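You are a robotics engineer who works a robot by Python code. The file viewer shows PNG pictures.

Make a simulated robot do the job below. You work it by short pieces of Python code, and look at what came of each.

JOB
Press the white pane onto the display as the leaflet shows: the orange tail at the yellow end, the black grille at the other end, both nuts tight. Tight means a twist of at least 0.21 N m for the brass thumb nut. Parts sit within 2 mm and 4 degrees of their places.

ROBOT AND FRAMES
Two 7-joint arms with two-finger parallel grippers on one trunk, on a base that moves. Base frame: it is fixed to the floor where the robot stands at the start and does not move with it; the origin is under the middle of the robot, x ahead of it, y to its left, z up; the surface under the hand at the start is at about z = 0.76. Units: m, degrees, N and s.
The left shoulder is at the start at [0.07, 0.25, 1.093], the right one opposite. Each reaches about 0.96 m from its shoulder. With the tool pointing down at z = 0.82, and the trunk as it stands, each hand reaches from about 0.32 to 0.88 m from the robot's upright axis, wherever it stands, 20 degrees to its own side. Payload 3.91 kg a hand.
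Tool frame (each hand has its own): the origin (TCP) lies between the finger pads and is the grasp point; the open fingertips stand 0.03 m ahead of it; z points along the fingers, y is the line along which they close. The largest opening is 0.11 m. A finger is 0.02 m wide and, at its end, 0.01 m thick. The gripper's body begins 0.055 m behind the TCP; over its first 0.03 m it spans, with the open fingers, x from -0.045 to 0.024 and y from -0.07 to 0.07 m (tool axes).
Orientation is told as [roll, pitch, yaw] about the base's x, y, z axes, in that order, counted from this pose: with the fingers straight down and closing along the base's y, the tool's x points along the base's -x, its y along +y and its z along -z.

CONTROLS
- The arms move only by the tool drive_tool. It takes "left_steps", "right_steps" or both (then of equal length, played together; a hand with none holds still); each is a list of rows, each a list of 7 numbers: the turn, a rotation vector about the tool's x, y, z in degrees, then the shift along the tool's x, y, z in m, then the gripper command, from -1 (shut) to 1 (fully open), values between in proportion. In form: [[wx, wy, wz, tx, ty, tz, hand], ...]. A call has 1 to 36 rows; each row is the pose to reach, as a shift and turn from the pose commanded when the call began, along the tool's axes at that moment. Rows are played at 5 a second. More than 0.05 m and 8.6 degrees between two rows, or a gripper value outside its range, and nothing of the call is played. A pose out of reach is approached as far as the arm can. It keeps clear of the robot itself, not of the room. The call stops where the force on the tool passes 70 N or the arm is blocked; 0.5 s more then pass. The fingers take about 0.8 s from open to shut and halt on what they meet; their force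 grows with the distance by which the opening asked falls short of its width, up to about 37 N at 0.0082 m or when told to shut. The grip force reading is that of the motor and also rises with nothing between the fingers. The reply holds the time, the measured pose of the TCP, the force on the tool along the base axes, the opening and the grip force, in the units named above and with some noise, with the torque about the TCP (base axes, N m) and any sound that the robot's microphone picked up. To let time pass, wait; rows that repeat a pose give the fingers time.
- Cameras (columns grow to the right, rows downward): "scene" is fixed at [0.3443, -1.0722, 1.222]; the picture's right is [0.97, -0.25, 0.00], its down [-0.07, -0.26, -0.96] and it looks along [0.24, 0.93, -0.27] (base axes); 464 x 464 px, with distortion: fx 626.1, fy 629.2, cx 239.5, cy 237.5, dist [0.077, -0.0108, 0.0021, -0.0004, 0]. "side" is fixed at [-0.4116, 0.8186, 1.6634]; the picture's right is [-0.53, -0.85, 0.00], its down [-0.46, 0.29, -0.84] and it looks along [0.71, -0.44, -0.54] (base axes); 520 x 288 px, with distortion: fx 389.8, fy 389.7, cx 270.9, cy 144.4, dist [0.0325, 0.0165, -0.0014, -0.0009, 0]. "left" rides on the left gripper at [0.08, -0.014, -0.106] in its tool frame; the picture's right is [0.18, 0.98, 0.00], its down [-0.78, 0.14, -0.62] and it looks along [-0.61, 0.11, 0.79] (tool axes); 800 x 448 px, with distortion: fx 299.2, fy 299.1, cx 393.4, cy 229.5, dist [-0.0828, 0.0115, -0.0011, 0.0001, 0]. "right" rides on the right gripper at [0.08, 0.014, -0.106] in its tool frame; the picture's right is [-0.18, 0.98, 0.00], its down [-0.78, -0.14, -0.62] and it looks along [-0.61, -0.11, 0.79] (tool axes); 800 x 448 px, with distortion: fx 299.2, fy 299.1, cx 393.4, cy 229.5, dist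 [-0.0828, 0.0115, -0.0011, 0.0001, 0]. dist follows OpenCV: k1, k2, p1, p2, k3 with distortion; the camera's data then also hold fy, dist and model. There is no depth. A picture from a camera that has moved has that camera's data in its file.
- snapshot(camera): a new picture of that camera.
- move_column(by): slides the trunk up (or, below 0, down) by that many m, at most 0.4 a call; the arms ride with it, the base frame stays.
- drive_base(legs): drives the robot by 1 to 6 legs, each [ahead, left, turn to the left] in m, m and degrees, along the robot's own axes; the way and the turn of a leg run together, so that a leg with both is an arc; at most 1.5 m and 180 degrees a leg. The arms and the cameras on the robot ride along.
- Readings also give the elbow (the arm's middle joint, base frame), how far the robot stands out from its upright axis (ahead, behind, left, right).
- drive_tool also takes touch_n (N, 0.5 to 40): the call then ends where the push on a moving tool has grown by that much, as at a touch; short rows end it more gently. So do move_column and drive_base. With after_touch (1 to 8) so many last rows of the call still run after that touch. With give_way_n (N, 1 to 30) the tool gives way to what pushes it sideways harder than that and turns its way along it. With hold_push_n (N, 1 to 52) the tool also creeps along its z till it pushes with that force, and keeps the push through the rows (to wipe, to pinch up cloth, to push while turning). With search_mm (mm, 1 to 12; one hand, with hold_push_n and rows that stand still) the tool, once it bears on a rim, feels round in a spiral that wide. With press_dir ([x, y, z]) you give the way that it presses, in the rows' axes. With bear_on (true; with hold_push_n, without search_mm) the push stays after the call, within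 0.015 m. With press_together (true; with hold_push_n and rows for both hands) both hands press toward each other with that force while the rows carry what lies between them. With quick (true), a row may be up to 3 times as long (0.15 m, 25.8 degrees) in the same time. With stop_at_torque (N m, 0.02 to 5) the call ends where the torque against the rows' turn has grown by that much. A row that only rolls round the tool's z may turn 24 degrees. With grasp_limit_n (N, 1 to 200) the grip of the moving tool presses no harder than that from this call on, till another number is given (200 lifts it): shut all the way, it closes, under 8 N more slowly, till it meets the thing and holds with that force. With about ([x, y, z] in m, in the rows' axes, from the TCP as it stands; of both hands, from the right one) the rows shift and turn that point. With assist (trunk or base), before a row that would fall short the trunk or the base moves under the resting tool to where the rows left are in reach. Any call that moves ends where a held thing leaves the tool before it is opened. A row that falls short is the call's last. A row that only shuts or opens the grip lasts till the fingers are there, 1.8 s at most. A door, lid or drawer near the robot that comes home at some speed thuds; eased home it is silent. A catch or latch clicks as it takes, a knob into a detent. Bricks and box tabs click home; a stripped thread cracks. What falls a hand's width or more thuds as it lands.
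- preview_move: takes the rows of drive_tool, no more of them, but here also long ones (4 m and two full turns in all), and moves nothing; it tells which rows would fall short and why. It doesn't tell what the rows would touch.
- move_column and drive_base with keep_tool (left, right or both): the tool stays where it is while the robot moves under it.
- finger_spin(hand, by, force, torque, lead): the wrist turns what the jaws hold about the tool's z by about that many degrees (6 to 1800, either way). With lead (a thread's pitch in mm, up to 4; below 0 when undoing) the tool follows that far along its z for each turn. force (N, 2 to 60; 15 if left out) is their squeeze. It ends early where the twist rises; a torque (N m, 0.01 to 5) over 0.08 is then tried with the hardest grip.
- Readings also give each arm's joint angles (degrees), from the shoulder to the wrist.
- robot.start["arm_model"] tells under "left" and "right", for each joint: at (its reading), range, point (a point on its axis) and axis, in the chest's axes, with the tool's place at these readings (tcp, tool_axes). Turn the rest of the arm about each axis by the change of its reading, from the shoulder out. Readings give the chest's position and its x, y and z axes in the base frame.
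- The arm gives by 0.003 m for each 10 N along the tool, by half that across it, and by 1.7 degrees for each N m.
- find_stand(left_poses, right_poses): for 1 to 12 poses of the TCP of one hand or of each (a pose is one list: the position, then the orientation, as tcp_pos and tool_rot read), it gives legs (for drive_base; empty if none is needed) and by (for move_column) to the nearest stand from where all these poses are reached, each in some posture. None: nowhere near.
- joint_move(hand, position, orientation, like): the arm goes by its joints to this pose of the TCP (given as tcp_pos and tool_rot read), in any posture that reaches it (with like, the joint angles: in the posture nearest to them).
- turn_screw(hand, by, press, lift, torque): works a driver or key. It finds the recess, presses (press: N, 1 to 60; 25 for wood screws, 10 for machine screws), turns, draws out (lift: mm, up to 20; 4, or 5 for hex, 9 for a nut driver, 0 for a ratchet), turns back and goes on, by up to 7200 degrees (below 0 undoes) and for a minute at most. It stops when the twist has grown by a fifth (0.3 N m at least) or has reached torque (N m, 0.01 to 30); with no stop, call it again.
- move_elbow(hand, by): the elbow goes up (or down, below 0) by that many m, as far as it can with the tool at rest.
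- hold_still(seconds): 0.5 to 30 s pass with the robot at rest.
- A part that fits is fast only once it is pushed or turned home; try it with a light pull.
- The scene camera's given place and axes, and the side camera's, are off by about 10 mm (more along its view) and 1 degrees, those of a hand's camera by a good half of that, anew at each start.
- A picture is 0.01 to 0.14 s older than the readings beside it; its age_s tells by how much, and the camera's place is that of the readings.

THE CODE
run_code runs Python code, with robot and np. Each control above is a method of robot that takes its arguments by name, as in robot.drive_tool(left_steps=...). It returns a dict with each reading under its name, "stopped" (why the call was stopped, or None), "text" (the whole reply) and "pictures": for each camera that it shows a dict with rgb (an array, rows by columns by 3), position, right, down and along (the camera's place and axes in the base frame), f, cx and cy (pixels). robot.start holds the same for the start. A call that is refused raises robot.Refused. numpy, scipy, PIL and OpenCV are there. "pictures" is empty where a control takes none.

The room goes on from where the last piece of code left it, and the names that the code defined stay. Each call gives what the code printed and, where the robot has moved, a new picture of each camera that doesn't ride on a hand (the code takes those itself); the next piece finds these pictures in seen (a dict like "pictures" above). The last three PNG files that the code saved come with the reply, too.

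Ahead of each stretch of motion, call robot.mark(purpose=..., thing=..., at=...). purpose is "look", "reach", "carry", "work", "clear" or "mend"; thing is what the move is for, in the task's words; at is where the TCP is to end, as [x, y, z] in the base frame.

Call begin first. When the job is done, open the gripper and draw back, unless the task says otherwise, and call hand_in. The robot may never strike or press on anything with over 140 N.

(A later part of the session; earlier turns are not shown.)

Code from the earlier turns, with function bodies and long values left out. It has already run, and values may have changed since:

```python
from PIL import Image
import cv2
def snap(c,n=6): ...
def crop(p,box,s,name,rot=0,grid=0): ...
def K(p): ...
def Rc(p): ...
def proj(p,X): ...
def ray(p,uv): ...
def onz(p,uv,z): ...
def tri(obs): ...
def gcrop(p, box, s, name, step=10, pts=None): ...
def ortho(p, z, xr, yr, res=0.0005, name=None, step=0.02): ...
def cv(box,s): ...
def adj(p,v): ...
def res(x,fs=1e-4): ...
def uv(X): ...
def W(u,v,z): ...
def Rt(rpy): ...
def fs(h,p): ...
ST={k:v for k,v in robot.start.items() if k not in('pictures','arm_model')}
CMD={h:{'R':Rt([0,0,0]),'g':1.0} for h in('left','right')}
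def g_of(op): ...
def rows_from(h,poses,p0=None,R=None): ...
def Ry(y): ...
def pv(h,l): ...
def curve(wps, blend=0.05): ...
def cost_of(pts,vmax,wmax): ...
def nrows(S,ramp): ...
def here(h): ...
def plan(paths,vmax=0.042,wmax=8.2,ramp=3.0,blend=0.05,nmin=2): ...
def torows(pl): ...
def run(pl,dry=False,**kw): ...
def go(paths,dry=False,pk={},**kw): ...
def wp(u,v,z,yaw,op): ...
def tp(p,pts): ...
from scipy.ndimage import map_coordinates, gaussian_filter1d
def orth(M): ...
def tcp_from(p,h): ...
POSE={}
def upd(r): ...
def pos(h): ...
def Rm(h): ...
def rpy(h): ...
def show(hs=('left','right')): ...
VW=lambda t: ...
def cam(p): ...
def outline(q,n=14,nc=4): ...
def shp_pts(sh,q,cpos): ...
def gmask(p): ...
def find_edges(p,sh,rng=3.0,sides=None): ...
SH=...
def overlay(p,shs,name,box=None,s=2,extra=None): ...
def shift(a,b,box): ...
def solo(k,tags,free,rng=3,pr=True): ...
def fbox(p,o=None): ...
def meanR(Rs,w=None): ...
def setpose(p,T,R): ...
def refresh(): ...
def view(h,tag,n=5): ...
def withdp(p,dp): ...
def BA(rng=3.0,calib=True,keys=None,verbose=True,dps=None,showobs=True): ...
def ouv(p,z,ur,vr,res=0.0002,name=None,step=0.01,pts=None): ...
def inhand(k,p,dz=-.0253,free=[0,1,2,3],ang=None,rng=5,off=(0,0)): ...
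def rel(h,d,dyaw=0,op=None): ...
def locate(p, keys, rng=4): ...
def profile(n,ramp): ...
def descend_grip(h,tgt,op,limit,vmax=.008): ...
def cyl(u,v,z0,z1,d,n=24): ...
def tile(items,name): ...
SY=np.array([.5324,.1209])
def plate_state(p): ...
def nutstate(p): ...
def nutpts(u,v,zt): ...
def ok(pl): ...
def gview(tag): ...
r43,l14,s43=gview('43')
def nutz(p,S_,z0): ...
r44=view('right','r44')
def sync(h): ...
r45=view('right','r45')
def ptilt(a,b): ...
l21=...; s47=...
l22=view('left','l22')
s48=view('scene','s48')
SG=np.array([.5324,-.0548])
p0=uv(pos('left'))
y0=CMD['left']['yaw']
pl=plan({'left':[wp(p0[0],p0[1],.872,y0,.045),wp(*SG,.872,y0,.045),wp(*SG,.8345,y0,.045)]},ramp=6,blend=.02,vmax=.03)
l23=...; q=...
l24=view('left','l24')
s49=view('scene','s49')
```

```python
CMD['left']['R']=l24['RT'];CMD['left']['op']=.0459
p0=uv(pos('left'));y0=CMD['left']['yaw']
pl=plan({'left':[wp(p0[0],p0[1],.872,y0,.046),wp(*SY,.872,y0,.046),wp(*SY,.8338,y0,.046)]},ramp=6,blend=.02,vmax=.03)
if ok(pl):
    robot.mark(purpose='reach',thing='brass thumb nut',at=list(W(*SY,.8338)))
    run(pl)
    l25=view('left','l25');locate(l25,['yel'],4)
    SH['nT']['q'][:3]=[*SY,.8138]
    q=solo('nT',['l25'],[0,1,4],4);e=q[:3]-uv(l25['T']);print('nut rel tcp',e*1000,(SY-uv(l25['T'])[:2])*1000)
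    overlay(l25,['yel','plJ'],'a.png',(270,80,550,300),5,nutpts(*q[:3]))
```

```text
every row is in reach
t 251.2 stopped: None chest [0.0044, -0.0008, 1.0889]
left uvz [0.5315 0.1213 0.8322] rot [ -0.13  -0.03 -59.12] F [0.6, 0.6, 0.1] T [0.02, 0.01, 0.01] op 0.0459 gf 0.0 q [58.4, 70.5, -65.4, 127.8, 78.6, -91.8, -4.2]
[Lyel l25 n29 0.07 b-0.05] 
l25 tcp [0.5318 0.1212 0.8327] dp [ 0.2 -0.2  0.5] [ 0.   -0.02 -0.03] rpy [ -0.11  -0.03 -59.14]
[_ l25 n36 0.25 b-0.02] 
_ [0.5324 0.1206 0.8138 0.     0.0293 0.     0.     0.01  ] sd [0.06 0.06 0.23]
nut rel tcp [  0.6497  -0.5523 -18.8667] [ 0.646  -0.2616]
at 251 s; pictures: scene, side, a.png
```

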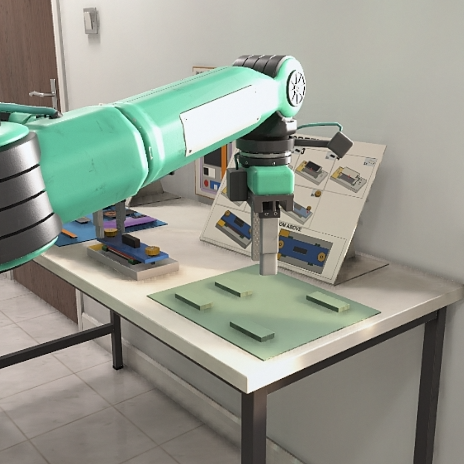

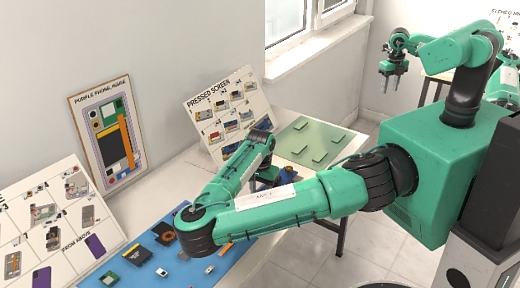

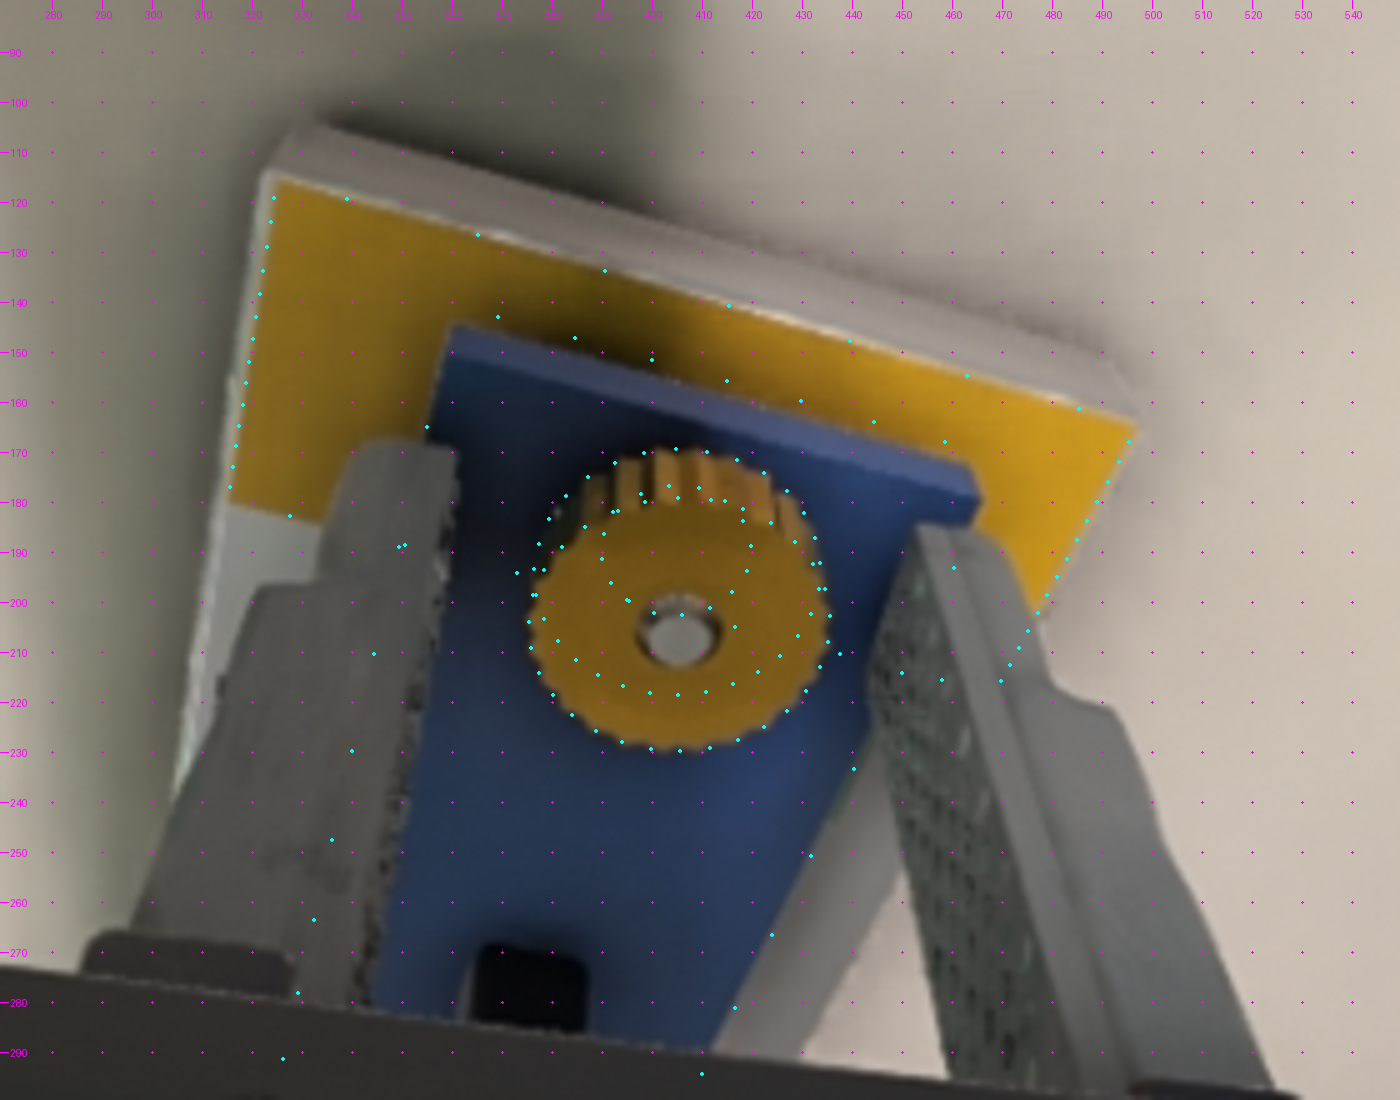

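```python
robot.mark(purpose='work',thing='brass thumb nut',at=list(W(*SY,.8327)))
run({'left':np.array([rel('left',[.0005,-.0003,0],0,0)])})
r=upd(robot.finger_spin(hand='left',by=120,force=20,lead=1.25,torque=0.28));show(['left']);sync('left')
l26=view('left','l26');s50=view('scene','s50');locate(l26,['yel'],3)
overlay(l26,['yel','plJ'],'a.png',(270,80,550,300),5)
tile([(s50,(80,210,190,290),None,12)],'b.png')
```

```text
t 252.6 stopped: None chest [0.0045, -0.0006, 1.0889]
left uvz [0.5324 0.1209 0.8328] rot [ -0.1    0.09 -59.05] F [1.5, 2.7, 0.3] T [0.09, -0.2, 0.04] op 0.029 gf 37.7 q [58.4, 70.3, -65.4, 127.6, 78.6, -91.9, -4.2]
t 269.2 stopped: None chest [0.004, 0.0004, 1.0899]
left uvz [0.5324 0.1204 0.8335] rot [ -0.1   -0.15 175.45] F [0.0, 0.5, 0.2] T [0.02, 0.03, 0.02] op 0.0454 gf 0.1 q [51.6, 68.9, -57.3, 127.6, 77.4, -95.0, -130.3]
  >> left_mean force: [-0.04, 0.31, -0.08]
  >> right_mean force: [-0.1, -0.36, -0.14]
  >> fingers rolled: 120.0
  >> strokes: 4
[Lyel l26 n28 0.12 b0.01] 
l26 tcp [0.5326 0.1205 0.8338] dp [0.2 0.  0.3] [-0.    0.03 -0.  ] rpy [ -0.08  -0.18 175.45]
at 269 s; pictures: scene, side, a.png, b.png
```

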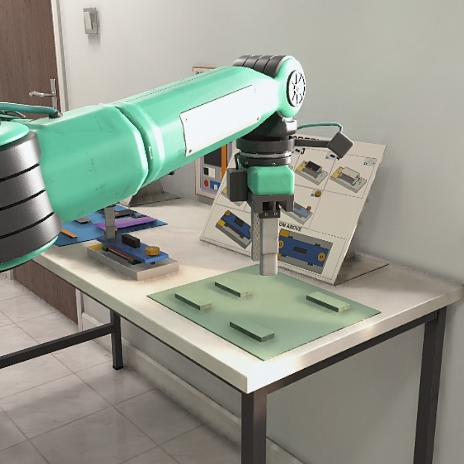

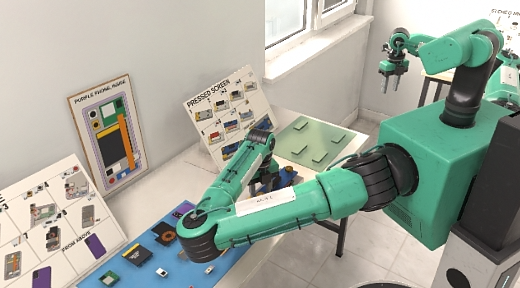

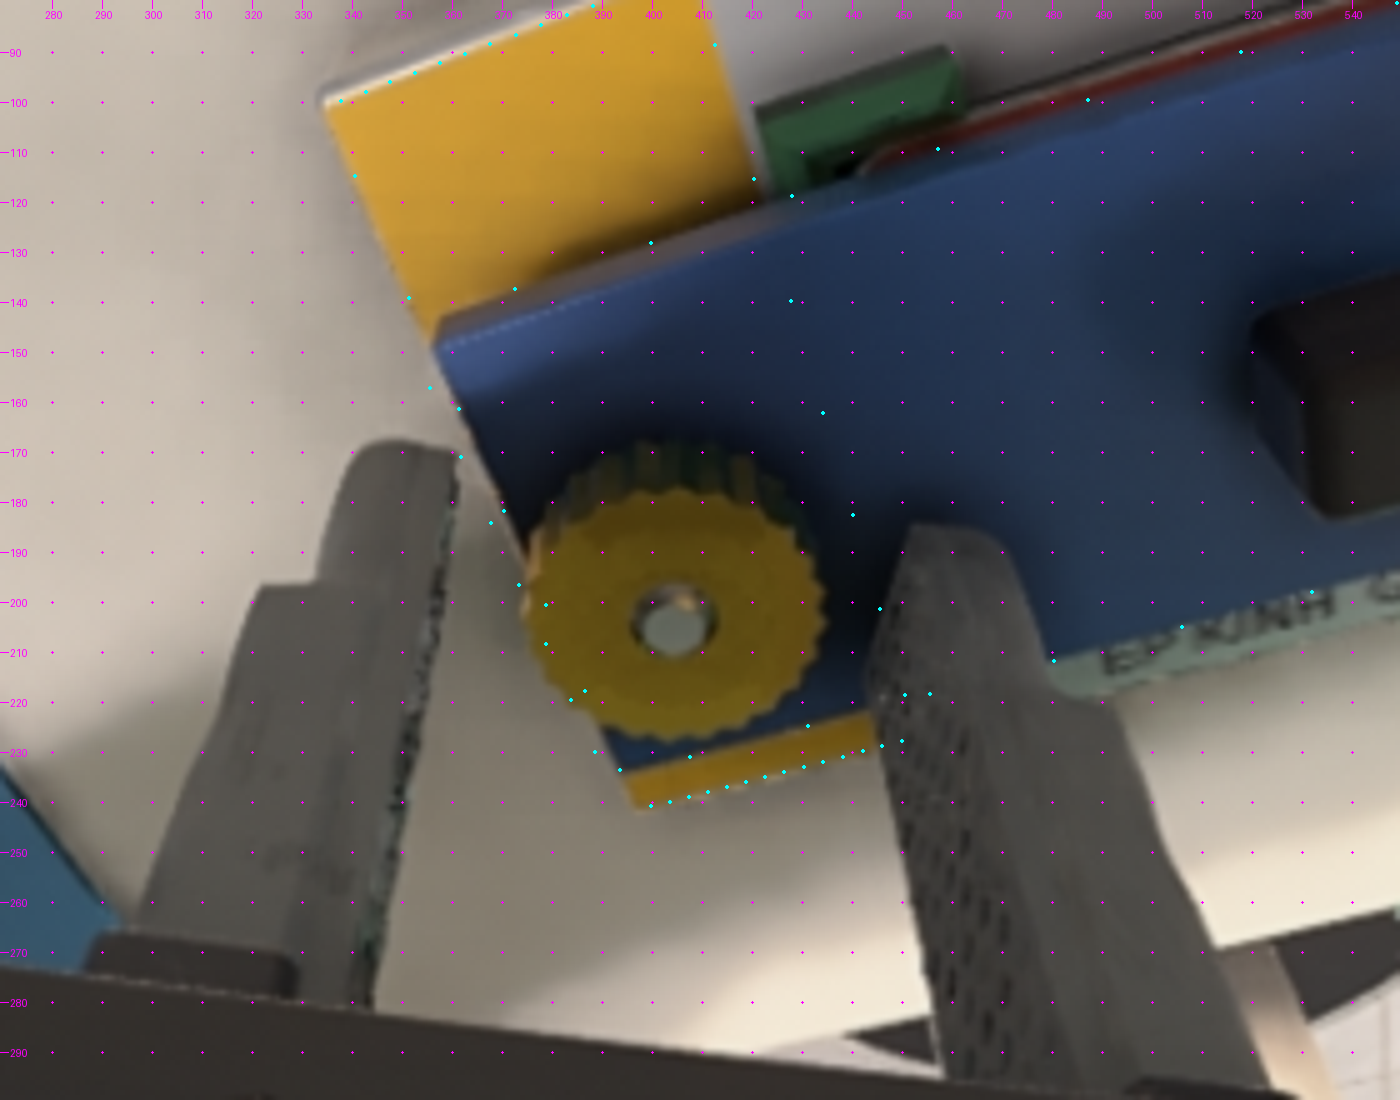

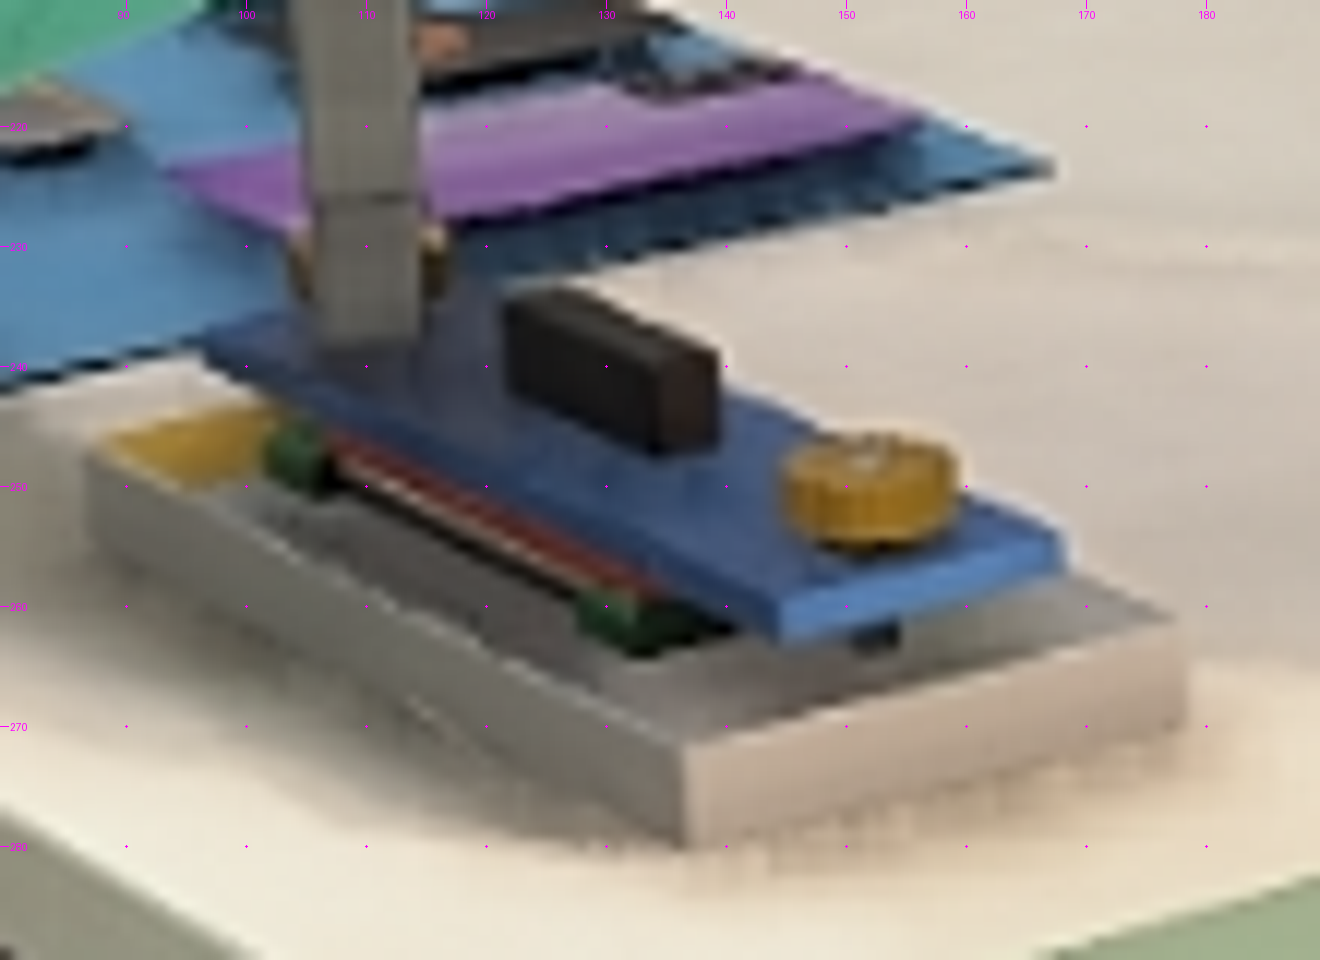

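```python
print(ST['text'])
def protr(p,S_):
    SH['sT']=dict(q=[*S_,.8157,0,.0064,0,0,0],circ=1,nc=6,free=[0,1,4],views=[],col=[0,.3,1],thr=4)
    qs=solo('sT',[p['tag']],[0,1,4],2,False)
    SH['nF']=dict(q=[qs[0],qs[1],.8138,0,.0293,0,0,0],circ=1,nc=30,free=[2,4],views=[],col=[1,.6,-1],thr=4)
    qn=solo('nF',[p['tag']],[2,4],2.5,False)
    print(p['tag'],'stud',qs[[0,1,4]],'nut z',round(qn[2]*1000,2),'d',round(qn[4]*1000,2)); return qs
ims=[]
for p,S_ in[(l22,SY),(l25,SY),(l26,SY),(l23,SG),(l24,SG)]:
    qs=protr(p,S_)
    ims.append(ouv(p,.8138,(qs[0]-.02,qs[0]+.02),(qs[1]-.02,qs[1]+.02),.00008,None,.01))
o=Image.new('RGB',(1500,1000))
for i,im in enumerate(ims): o.paste(im,(500*(i%3),500*(i//3)))
o.save('a.png')
```

```text
clock: 269.2
left_tcp_pos: [0.4348, 0.3303, 0.8346]
left_tool_rot: [-0.1, -0.1, 175.4]
left_force: [0.0, 0.5, 0.2]
left_mean force: [-0.04, 0.31, -0.08]
left_wrist_torque: [0.02, 0.03, 0.02]
left_opening: 0.0454
left_grip_force: 0.1
left_joint angles: [51.6, 68.9, -57.3, 127.6, 77.4, -95.0, -130.3]
left_elbow: [0.2023, 0.6182, 0.9989]
right_tcp_pos: [0.5798, -0.3682, 0.9817]
right_tool_rot: [0.1, 0.1, 173.7]
right_force: [-0.5, 0.2, 0.9]
right_mean force: [-0.1, -0.36, -0.14]
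right_wrist_torque: [-0.03, -0.04, -0.03]
right_opening: 0.0446
right_grip_force: 0.0
right_joint angles: [95.5, 60.4, -84.7, 100.1, -85.7, 99.3, 46.4]
right_elbow: [0.2831, -0.5867, 1.1118]
trunk travel left (down, up): [-0.523, 0.417]
robot x, y, heading: [0.0007, -0.0025, 0.1]
stands out: [0.685, 0.29, 0.697, 0.663]
chest position: [0.004, 0.0004, 1.0899]
chest axes: [[1.0, 0.0, -0.0033], [0.0, 1.0, 0.0001], [0.0033, -0.0001, 1.0]]
fingers rolled: 120.0
strokes: 4
l22 stud [0.5322 0.1207 0.006 ] nut z 814.16 d 29.41
l25 stud [0.5324 0.1208 0.006 ] nut z 814.16 d 29.31
l26 stud [0.5326 0.1204 0.0061] nut z 814.29 d 29.22
l23 stud [ 0.5319 -0.0548  0.0061] nut z 815.02 d 28.95
l24 stud [ 0.5326 -0.0545  0.006 ] nut z 796.99 d 23.32
at 269 s; pictures: a.png
```

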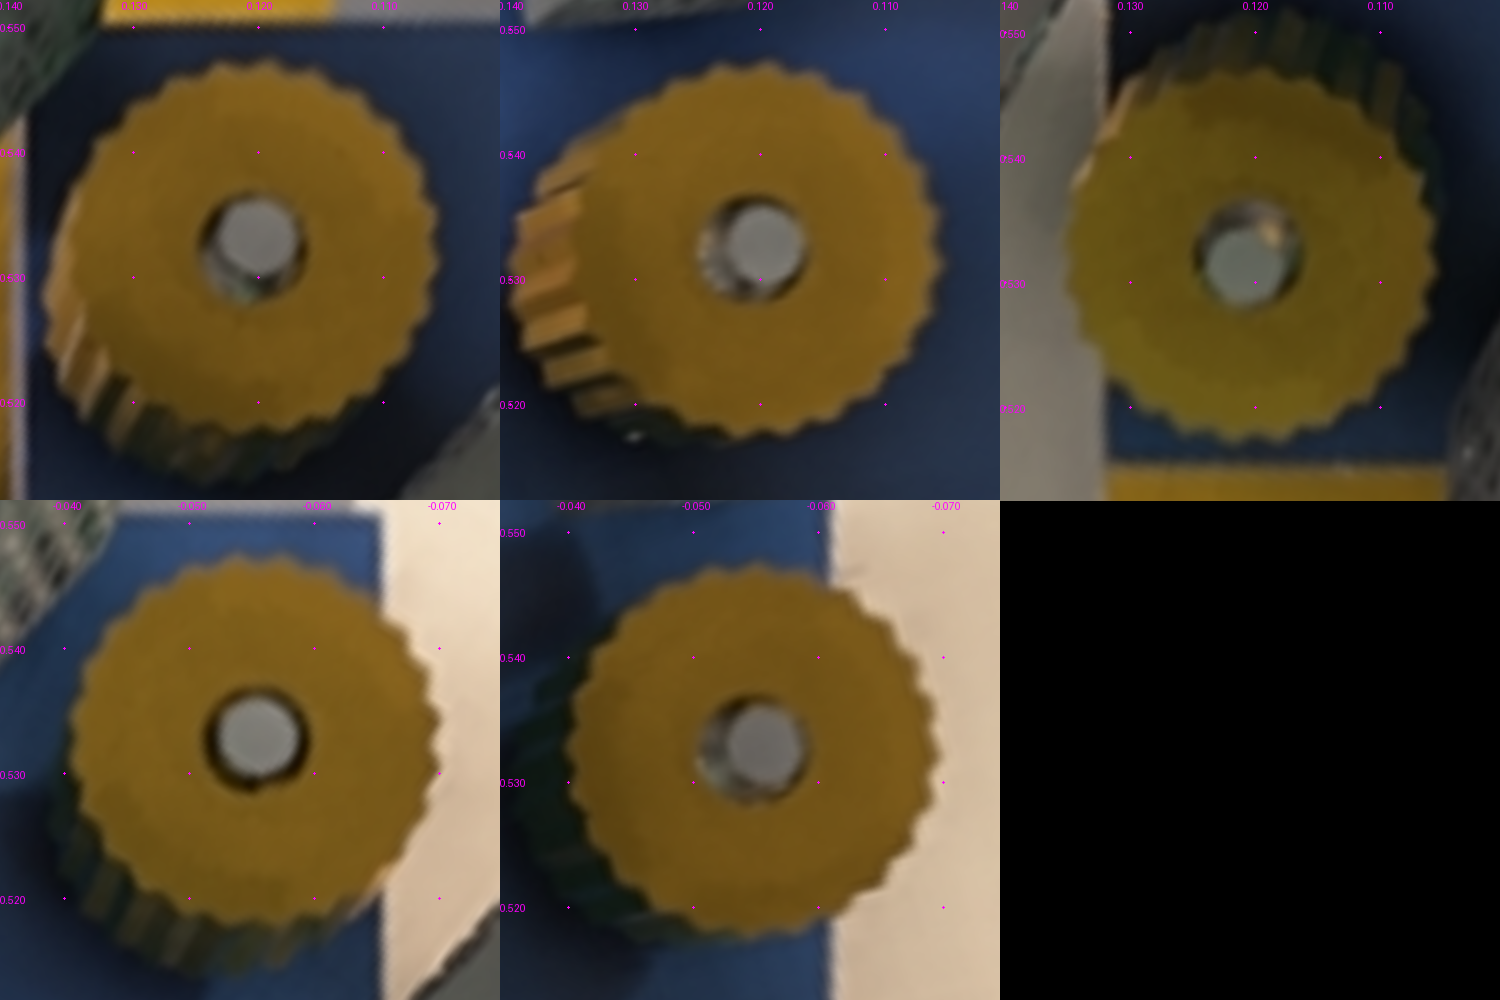

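```python
def knurl(p,S_,z=.814):
    c=cam(p);cd=uv(c['position'])[:2]-S_;a0=np.arctan2(cd[1],cd[0])
    th=a0+np.pi+np.radians(np.arange(-95,95,.5));rr=np.arange(.012,.0175,.00004)
    X=np.array([[W(S_[0]+r*np.cos(t),S_[1]+r*np.sin(t),z) for r in rr] for t in th]).reshape(-1,3)
    a=proj(c,X).astype(np.float32)
    im=cv2.remap(p['rgb'].astype(np.float32),a[:,0].reshape(len(th),-1),a[:,1].reshape(len(th),-1),cv2.INTER_CUBIC)
    g=np.linalg.norm(gaussian_filter1d(im,5,axis=1,order=1),axis=2);r=rr[g.argmax(1)]
    r=np.clip(r-gaussian_filter1d(r,20),-.0005,.0005)
    sp={n:np.mean(r*np.exp(1j*n*th)) for n in range(18,40)};n=max(sp,key=lambda k:abs(sp[k]))
    print(p['tag'],'teeth',n,{k:(round(abs(sp[k])*1e3,3),round(np.degrees(np.angle(sp[k]))/k,2)) for k in(24,26,28,30)})
for p,S_ in[(l22,SY),(l25,SY),(l26,SY),(r44,SG),(r45,SG),(l23,SG),(l24,SG)]: knurl(p,S_,.8163 if p is r44 else .8142)
knurl(l21,SY,.8195);knurl(r43,SG,.819)
```

```text
l22 teeth 24 {24: (np.float64(0.141), np.float64(-5.54)), 26: (np.float64(0.027), np.float64(1.78)), 28: (np.float64(0.014), np.float64(5.37)), 30: (np.float64(0.009), np.float64(-3.36))}
l25 teeth 24 {24: (np.float64(0.144), np.float64(-4.92)), 26: (np.float64(0.009), np.float64(-1.83)), 28: (np.float64(0.005), np.float64(-4.16)), 30: (np.float64(0.004), np.float64(-0.13))}
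l26 teeth 24 {24: (np.float64(0.098), np.float64(-3.54)), 26: (np.float64(0.056), np.float64(-0.05)), 28: (np.float64(0.024), np.float64(-5.61)), 30: (np.float64(0.017), np.float64(-2.44))}
r44 teeth 25 {24: (np.float64(0.102), np.float64(7.49)), 26: (np.float64(0.04), np.float64(-0.73)), 28: (np.float64(0.007), np.float64(-1.95)), 30: (np.float64(0.014), np.float64(-5.38))}
r45 teeth 23 {24: (np.float64(0.045), np.float64(-7.14)), 26: (np.float64(0.031), np.float64(-3.57)), 28: (np.float64(0.012), np.float64(-2.77)), 30: (np.float64(0.021), np.float64(3.9))}
l23 teeth 24 {24: (np.float64(0.14), np.float64(5.97)), 26: (np.float64(0.033), np.float64(1.57)), 28: (np.float64(0.007), np.float64(-3.59)), 30: (np.float64(0.002), np.float64(-3.4))}
l24 teeth 24 {24: (np.float64(0.107), np.float64(-1.54)), 26: (np.float64(0.018), np.float64(-5.37)), 28: (np.float64(0.021), np.float64(3.64)), 30: (np.float64(0.028), np.float64(1.96))}
l21 teeth 24 {24: (np.float64(0.119), np.float64(3.21)), 26: (np.float64(0.025), np.float64(-4.03)), 28: (np.float64(0.004), np.float64(2.44)), 30: (np.float64(0.015), np.float64(-5.67))}
r43 teeth 24 {24: (np.float64(0.095), np.float64(2.22)), 26: (np.float64(0.044), np.float64(-6.67)), 28: (np.float64(0.011), np.float64(-6.17)), 30: (np.float64(0.011), np.float64(5.79))}
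at 269 s; pictures: none, as the robot has not moved
```

```python
robot.mark(purpose='work',thing='brass thumb nut',at=list(W(*SY,.8335)))
r=upd(robot.drive_tool(left_steps=[[0,0,0,0,0,0,-1]],grasp_limit_n=200));show(['left'])
l27=view('left','l27')
r=upd(robot.drive_tool(left_steps=[[0,0,.5*i,0,0,0,-1] for i in range(1,13)],stop_at_torque=0.27));show(['left'])
l28=view('left','l28')
for p in(l27,l28): locate(p,['yel'],3);knurl(p,SY,.8142)
tile([(l27,(355,155,455,240),None,7.5),(l28,(355,155,455,240),None,7.5)],'a.png')
```

```text
t 270.1 stopped: None chest [0.004, 0.0004, 1.0899]
left uvz [0.5322 0.122  0.8345] rot [  0.07   0.1  175.47] F [0.1, -1.1, -0.3] T [-0.29, 0.03, -0.02] op 0.029 gf 37.2 q [51.5, 69.2, -57.2, 127.8, 77.3, -94.6, -130.3]
  >> left_mean force: [0.01, -0.51, -0.05]
  >> right_mean force: [0.07, -0.31, 0.28]
t 274.4 stopped: None chest [0.004, 0.0005, 1.0898]
left uvz [0.533  0.1215 0.8339] rot [  0.     0.07 169.82] F [0.7, -0.9, -0.8] T [-0.03, -0.04, 0.2] op 0.0287 gf 36.2 q [51.6, 69.1, -57.4, 127.7, 77.4, -94.6, -135.9]
[Lyel l27 n24 0.11 b0.07] 
l27 tcp [0.5324 0.1207 0.8343] dp [ 0.2 -1.3 -0.1] [-0.04  0.02 -0.03] rpy [  0.12   0.11 175.44]
l27 teeth 24 {24: (np.float64(0.11), np.float64(-3.64)), 26: (np.float64(0.016), np.float64(0.08)), 28: (np.float64(0.009), np.float64(3.36)), 30: (np.float64(0.031), np.float64(3.96))}
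[Lyel l28 n23 0.13 b-0.01] 
l28 tcp [0.5325 0.1208 0.8343] dp [-0.5 -0.8  0.4] [-0.02  0.05  0.03] rpy [  0.04   0.04 169.86]
l28 teeth 24 {24: (np.float64(0.108), np.float64(-6.38)), 26: (np.float64(0.036), np.float64(0.26)), 28: (np.float64(0.017), np.float64(2.61)), 30: (np.float64(0.027), np.float64(4.64))}
at 274 s; pictures: scene, side, a.png
```

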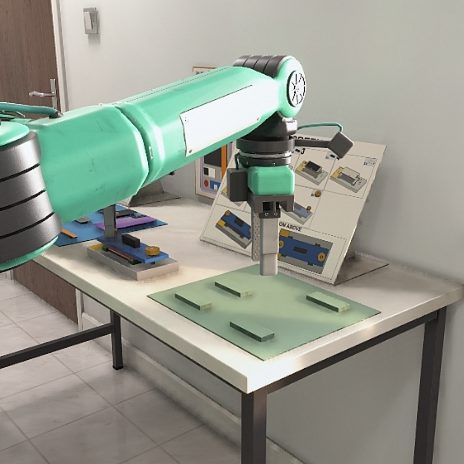

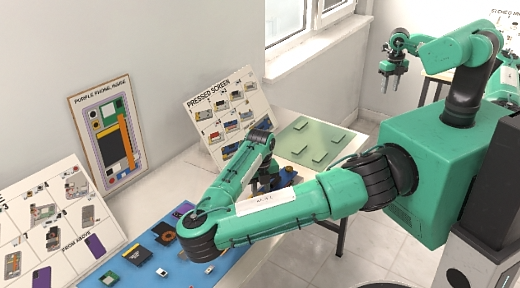

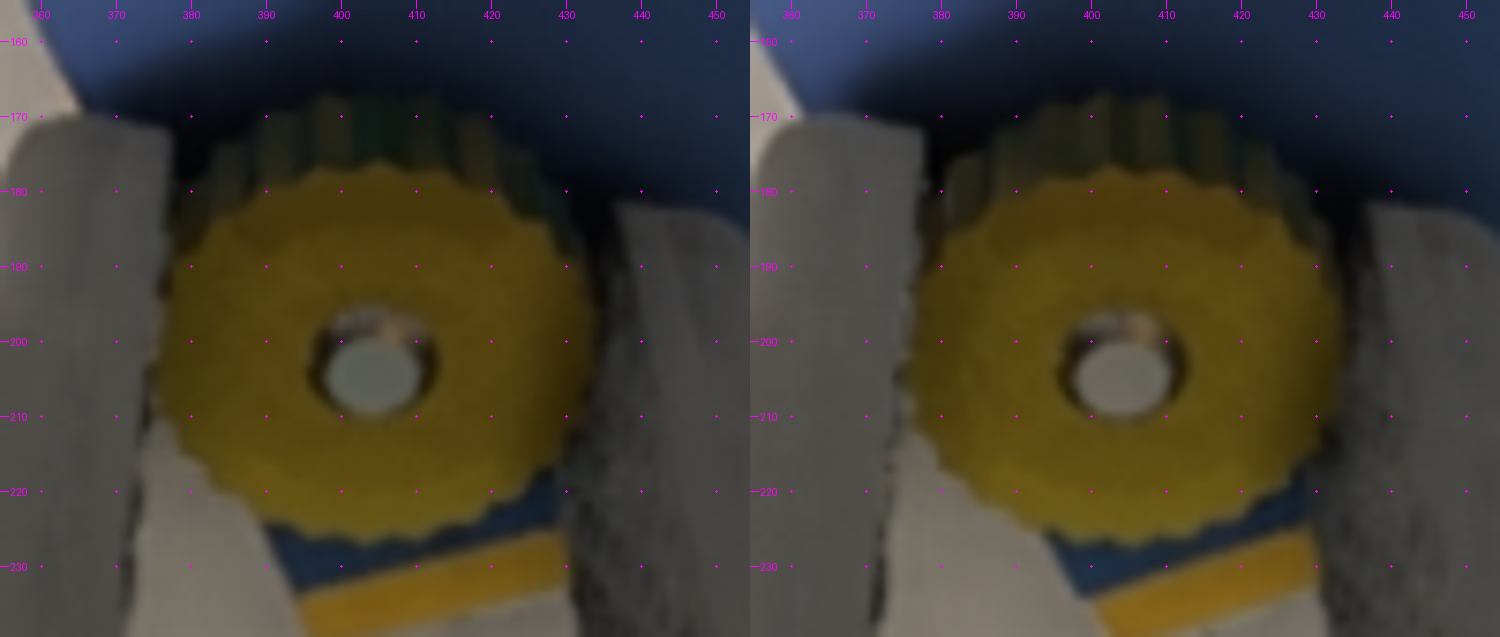

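```python
r=upd(robot.drive_tool(left_steps=[[0,0,1.0*i,0,0,0,-1] for i in range(1,9)],stop_at_torque=0.11));show(['left'])
l29=view('left','l29')
for p in(l29,): locate(p,['yel'],3);knurl(p,SY,.8142)
tile([(l28,(355,155,455,240),None,7.5),(l29,(355,155,455,240),None,7.5)],'a.png')
```

```text
t 276.6 stopped: stopped in row 8 (left hand): the torque grew by the amount asked; the commanded pose is now the measured one chest [0.004, 0.0004, 1.0899]
left uvz [0.5332 0.1206 0.8343] rot [  0.08  -0.03 162.06] F [-0.4, -1.2, 0.9] T [0.23, -0.04, 0.0] op 0.0286 gf 34.4 q [51.9, 69.1, -57.7, 127.6, 77.4, -94.6, -143.7]
  >> stopped in row 8 (left hand): the torque grew by the amount asked; the commanded pose is now the measured one
[Lyel l29 n20 0.02 b0.10] 
l29 tcp [0.5329 0.1202 0.8343] dp [-0.3 -0.4  0. ] [-0.01  0.03 -0.  ] rpy [  0.1   -0.04 162.06]
l29 teeth 24 {24: (np.float64(0.104), np.float64(-5.64)), 26: (np.float64(0.004), np.float64(3.15)), 28: (np.float64(0.019), np.float64(1.0)), 30: (np.float64(0.007), np.float64(5.34))}
at 277 s; pictures: scene, side, a.png
```

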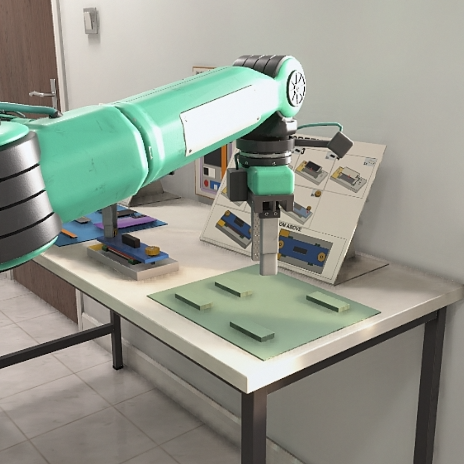

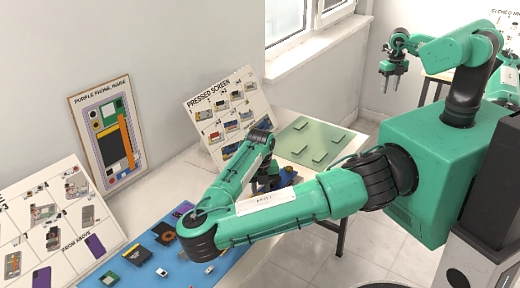

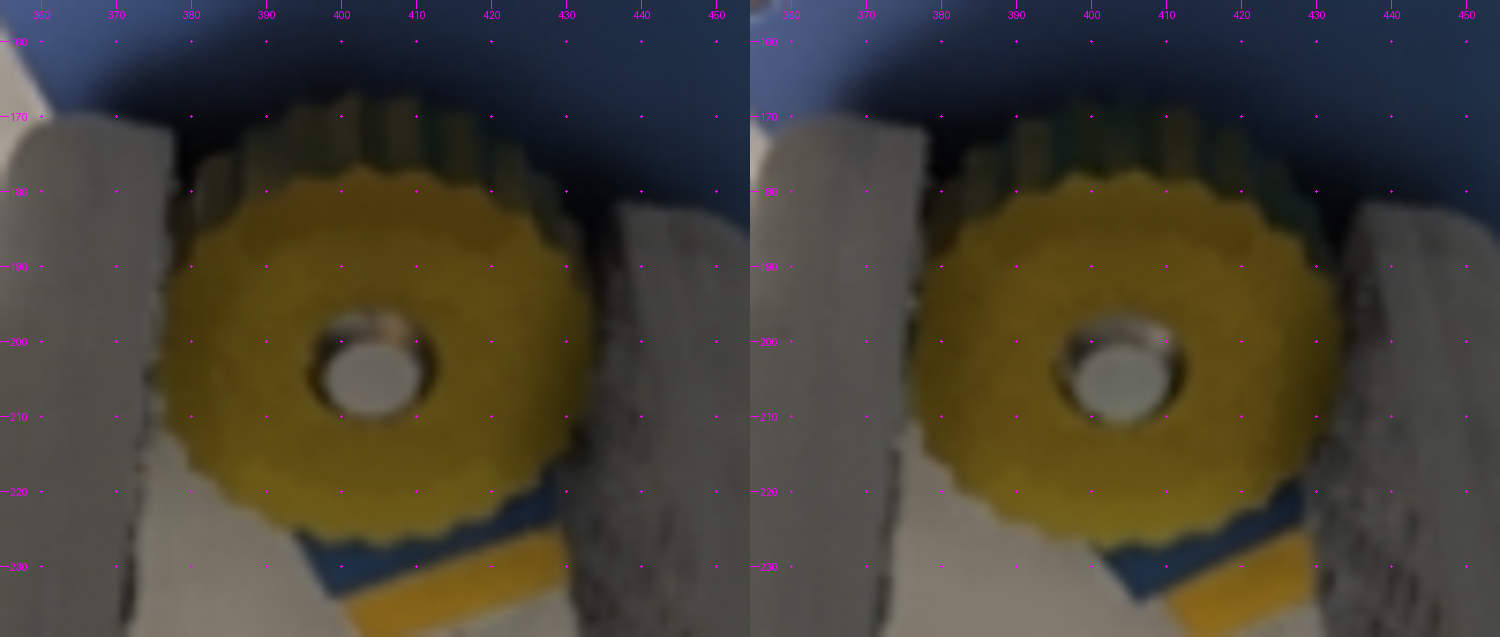

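```python
r=upd(robot.drive_tool(left_steps=[[0,0,1.2*i,0,0,0,-1] for i in range(1,13)],stop_at_torque=0.25));show(['left'])
l30=view('left','l30')
for p in(l30,): locate(p,['yel'],3);knurl(p,SY,.8142)
```

```text
t 277.5 stopped: stopped in row 3 (left hand): the torque grew by the amount asked; the commanded pose is now the measured one chest [0.004, 0.0005, 1.0899]
left uvz [0.533  0.121  0.8339] rot [  0.05  -0.12 161.42] F [0.9, -0.7, 0.6] T [-0.19, 0.13, -0.19] op 0.0286 gf 34.5 q [51.9, 69.1, -57.7, 127.6, 77.5, -94.7, -144.4]
  >> stopped in row 3 (left hand): the torque grew by the amount asked; the commanded pose is now the measured one
[Lyel l30 n20 0.06 b0.03] 
l30 tcp [0.5327 0.1203 0.834 ] dp [-0.3 -0.7  0.1] [-0.02  0.03 -0.01] rpy [  0.09  -0.13 161.41]
l30 teeth 23 {24: (np.float64(0.065), np.float64(-4.26)), 26: (np.float64(0.025), np.float64(6.62)), 28: (np.float64(0.019), np.float64(-3.51)), 30: (np.float64(0.029), np.float64(0.77))}
at 277 s; pictures: scene, side
```

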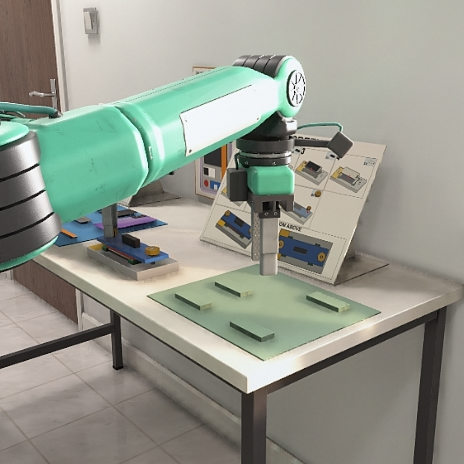

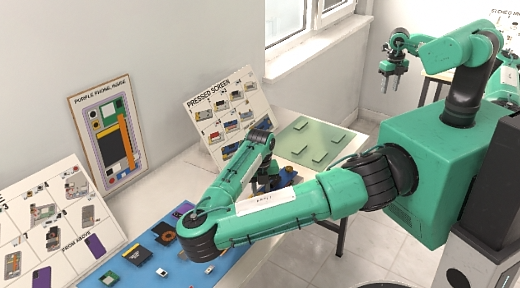

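```python
for i in range(6):
    r=upd(robot.drive_tool(left_steps=[[0,0,.6,0,0,0,-1]],grasp_limit_n=20))
    print(ST['clock'],ST['stopped'],'T',ST['left_wrist_torque'],'F',ST['left_force'],'j7',ST['left_joint angles'][6],'op',ST['left_opening'],ST['left_grip_force'],[l for l in ST['text'].split('\n') if 'sound' in l or 'heard' in l])
    if ST['left_wrist_torque'][2]>=.27: break
l31=view('left','l31');locate(l31,['yel'],3);knurl(l31,SY,.8142)
```

```text
277.9 None T [-0.03, -0.14, 0.08] F [0.3, -0.3, -0.8] j7 -144.4 op 0.0284 19.2 []
278.3 None T [-0.09, 0.03, 0.15] F [0.0, -0.4, -0.6] j7 -144.5 op 0.0284 19.3 []
278.7 None T [-0.02, -0.01, 0.34] F [-0.1, -1.7, 0.0] j7 -145.2 op 0.0284 19.2 []
[Lyel l31 n19 0.07 b0.08] 
l31 tcp [0.5328 0.1205 0.8342] dp [-0.  -1.4 -0.3] [-0.04  0.02  0.  ] rpy [  0.15  -0.19 160.64]
l31 teeth 23 {24: (np.float64(0.131), np.float64(-5.51)), 26: (np.float64(0.016), np.float64(5.76)), 28: (np.float64(0.026), np.float64(-3.88)), 30: (np.float64(0.051), np.float64(0.6))}
at 279 s; pictures: scene, side
```

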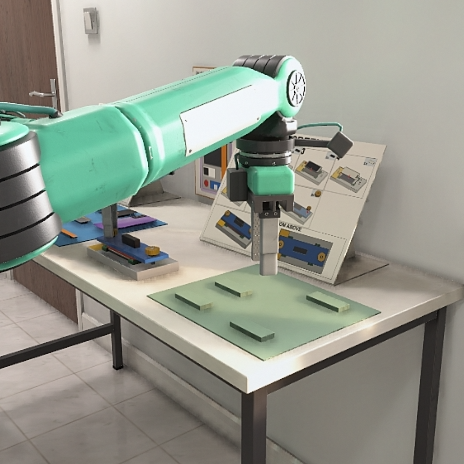

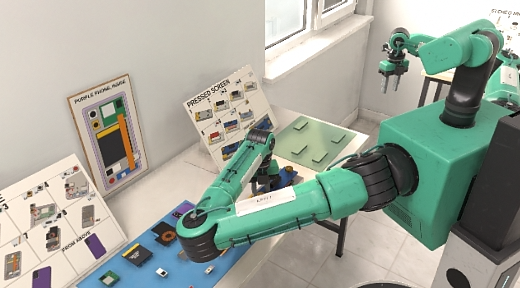

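```python
r=upd(robot.hold_still(seconds=0.5));show(['left'])
l32=view('left','l32');locate(l32,['yel'],3);knurl(l32,SY,.8142)
```

```text
t 279.2 stopped: None chest [0.004, 0.0004, 1.0899]
left uvz [0.5329 0.1215 0.8345] rot [  0.18  -0.23 160.51] F [0.3, 0.1, 0.2] T [0.1, -0.09, 0.24] op 0.0284 gf 19.2 q [51.9, 69.1, -57.7, 127.5, 77.7, -94.7, -145.4]
  >> left_mean force: [0.3, -1.42, 0.21]
  >> right_mean force: [0.18, 0.53, 0.21]
[Lyel l32 n19 0.06 b0.09] 
l32 tcp [0.5328 0.1204 0.8342] dp [-0.1 -1.1 -0.2] [-0.03  0.02 -0.01] rpy [  0.22  -0.22 160.5 ]
l32 teeth 23 {24: (np.float64(0.138), np.float64(-5.0)), 26: (np.float64(0.025), np.float64(-2.75)), 28: (np.float64(0.016), np.float64(4.98)), 30: (np.float64(0.015), np.float64(0.52))}
at 279 s; pictures: scene, side
```

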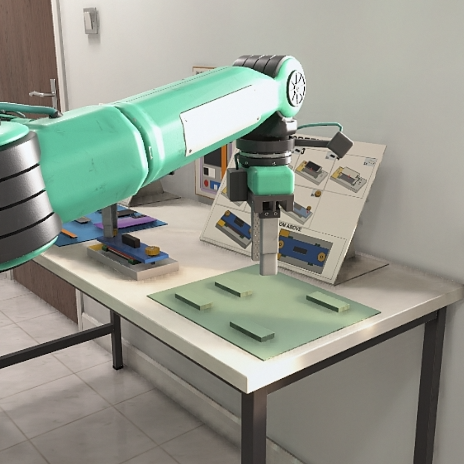

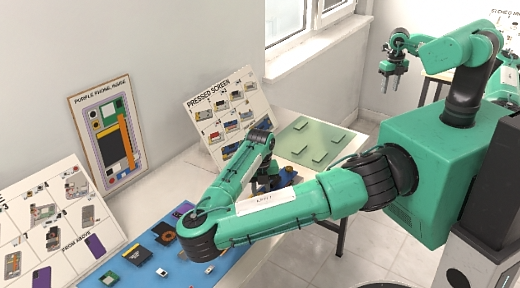

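```python
sync('left');POSE['left']=(l32['T'],l32['RT'])
CMD['left'].update(yaw=160.0,R=Rt([.05,-.1,160.0]),op=.045)
p0=uv(pos('left'));y0=160.0
pl=plan({'left':[wp(p0[0],p0[1],.872,y0,.045),wp(*SG,.872,y0,.045),wp(*SG,.834,y0,.045)]},ramp=6,blend=.02,vmax=.03)
pl['left']=np.vstack([[rel('left',[0,0,0],0,.045)],pl['left']])
if ok(pl):
    robot.mark(purpose='reach',thing='brass thumb nut',at=list(W(*SG,.834)))
    run(pl)
    l33=view('left','l33');locate(l33,['jig','plJ'],3)
    SH['sT']['q'][:2]=SG
    q=solo('sT',['l33'],[0,1],3);e=q[:3]-uv(l33['T']);print('stud rel tcp',e*1000);knurl(l33,q[:2],.8142)
    overlay(l33,['jig','plJ'],'a.png',(270,80,550,300),5,nutpts(*q[:2],.8141))
```

```text
every row is in reach
t 282.4 stopped: None chest [0.004, -0.0008, 1.0884]
left uvz [ 0.5338 -0.0554  0.8345] rot [  0.02  -0.13 159.92] F [-0.8, 0.2, -0.7] T [0.01, 0.0, -0.01] op 0.0448 gf 0.2 q [66.2, 42.1, -70.8, 115.3, 75.1, -99.6, -131.2]
[Ljig l33 n23 0.15 b-0.10] [LplJ l33 n8 0.35 b-0.12] 
l33 tcp [ 0.5338 -0.0551  0.8354] dp [0.  0.3 0.9] [ 0.01 -0.04 -0.05] rpy [ -0.01  -0.11 159.87]
[_ l33 n24 0.16 b-0.40] 
_ [ 0.5328 -0.0549  0.8157  0.      0.0064  0.      0.      0.    ] sd [0.07 0.06]
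stud rel tcp [ -0.9923   0.2345 -19.711 ]
l33 teeth 24 {24: (np.float64(0.138), np.float64(-1.16)), 26: (np.float64(0.006), np.float64(3.93)), 28: (np.float64(0.012), np.float64(3.89)), 30: (np.float64(0.009), np.float64(-2.8))}
at 282 s; pictures: scene, side, a.png
```

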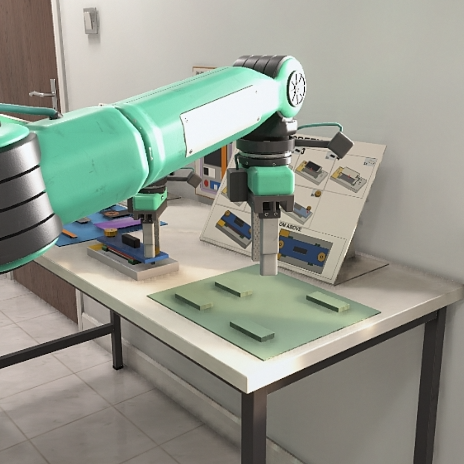

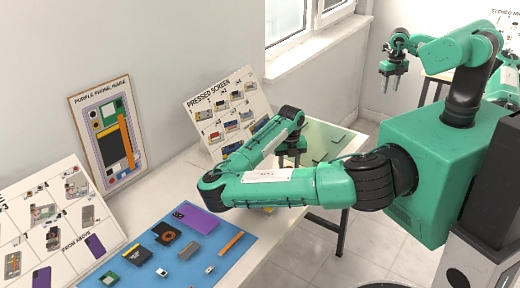

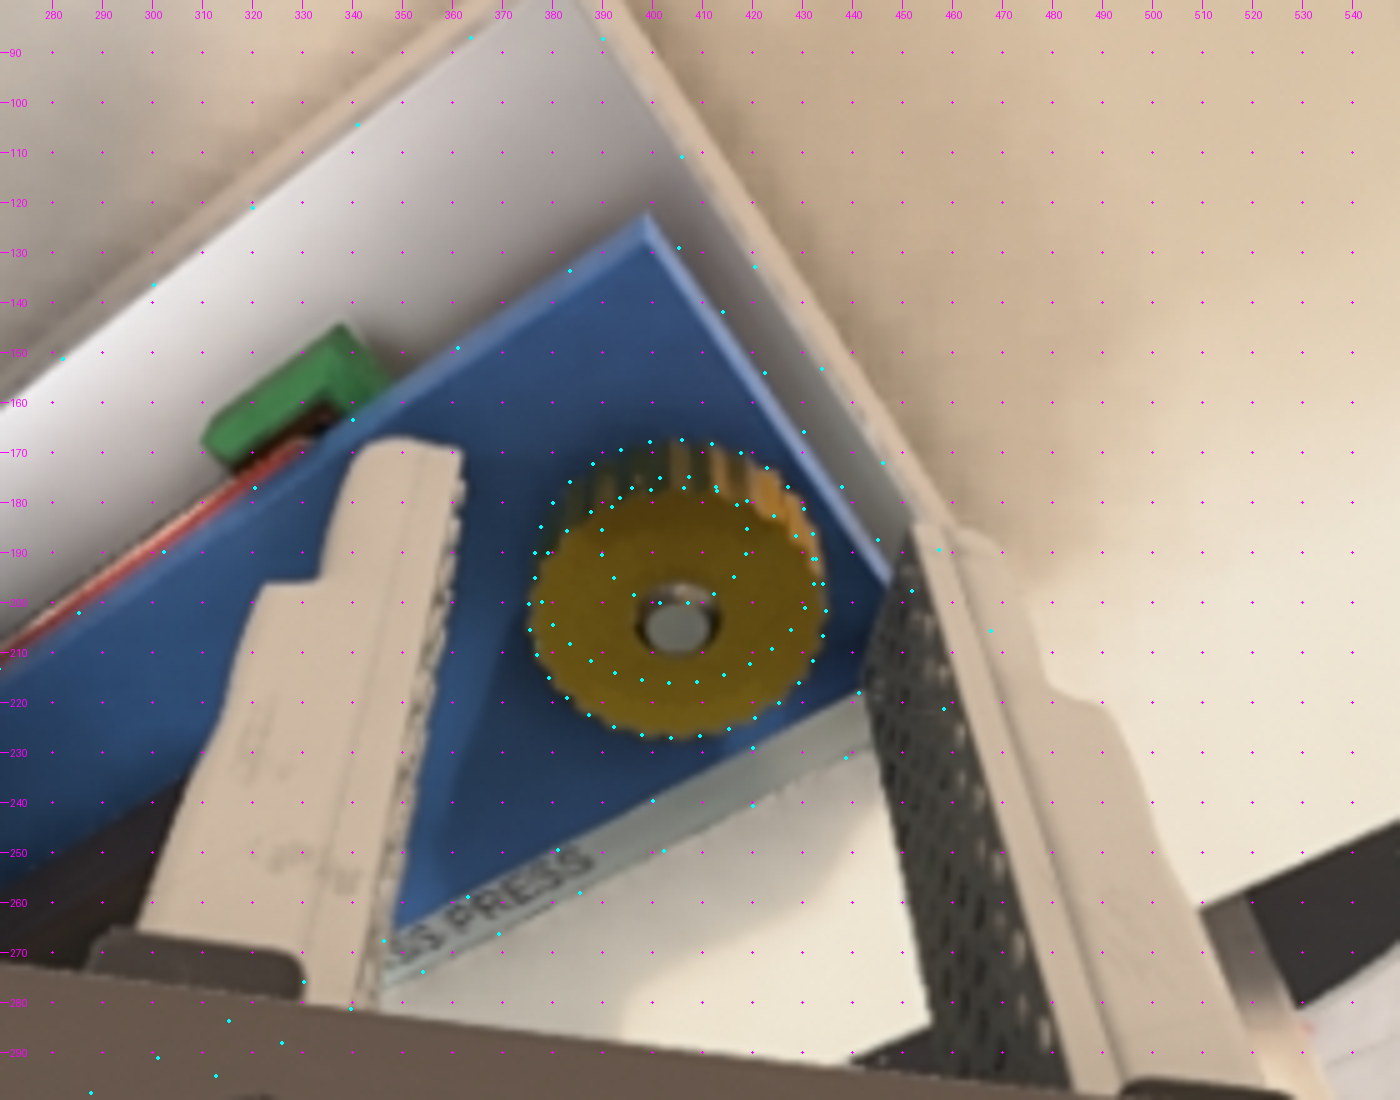

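```python
robot.mark(purpose='work',thing='brass thumb nut',at=list(W(*SG,.8345)))
run({'left':np.array([rel('left',[-.0008,.0002,-.0008],0,0)])},grasp_limit_n=20)
for i in range(6):
    r=upd(robot.drive_tool(left_steps=[[0,0,1.2 if i==0 else .6,0,0,0,-1]]))
    print(ST['clock'],ST['stopped'],'T',ST['left_wrist_torque'],'F',ST['left_force'],'j7',ST['left_joint angles'][6],'op',ST['left_opening'],ST['left_grip_force'],[l for l in ST['text'].split('\n') if 'sound' in l or 'heard' in l])
    if ST['left_wrist_torque'][2]>=.28: break
l34=view('left','l34');locate(l34,['jig','plJ'],3);q=solo('sT',['l34'],[0,1],3);knurl(l34,q[:2],.8142)
```

```text
t 283.6 stopped: None chest [0.004, -0.0011, 1.0884]
left uvz [ 0.533  -0.055   0.8335] rot [  0.03  -0.12 159.86] F [0.9, -3.0, -0.1] T [0.0, -0.02, -0.03] op 0.0295 gf 17.3 q [66.1, 42.2, -70.9, 115.6, 75.0, -99.5, -131.1]
284.2 None T [-0.04, -0.01, 0.11] F [-0.7, -1.5, -0.3] j7 -132.0 op 0.0292 17.7 []
284.6 None T [-0.02, 0.03, 0.07] F [-0.8, -2.8, 1.8] j7 -132.4 op 0.0292 17.8 []
285.1 None T [0.01, 0.0, 0.09] F [0.3, -0.8, 2.0] j7 -133.3 op 0.029 17.6 []
285.4 None T [0.02, -0.01, 0.08] F [-0.3, 1.3, 2.3] j7 -133.6 op 0.029 16.7 []
285.9 None T [-0.02, -0.06, 0.03] F [0.6, 2.2, 1.5] j7 -134.4 op 0.029 17.3 []
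286.2 None T [0.03, 0.01, 0.05] F [-0.6, 1.3, 1.8] j7 -134.7 op 0.029 17.2 []
[Ljig l34 n21 0.27 b-0.01] [LplJ l34 n9 0.53 b-0.06] 
l34 tcp [ 0.5322 -0.0547  0.8346] dp [-0.3 -0.3  0.6] [-0.   -0.02  0.13] rpy [ -0.16   0.21 156.17]
[_ l34 n24 0.15 b-0.30] 
_ [ 0.5327 -0.0552  0.8157  0.      0.0064  0.      0.      0.    ] sd [0.07 0.07]
l34 teeth 24 {24: (np.float64(0.084), np.float64(-1.01)), 26: (np.float64(0.067), np.float64(-5.08)), 28: (np.float64(0.031), np.float64(-1.44)), 30: (np.float64(0.033), np.float64(-0.13))}
at 286 s; pictures: scene, side
```

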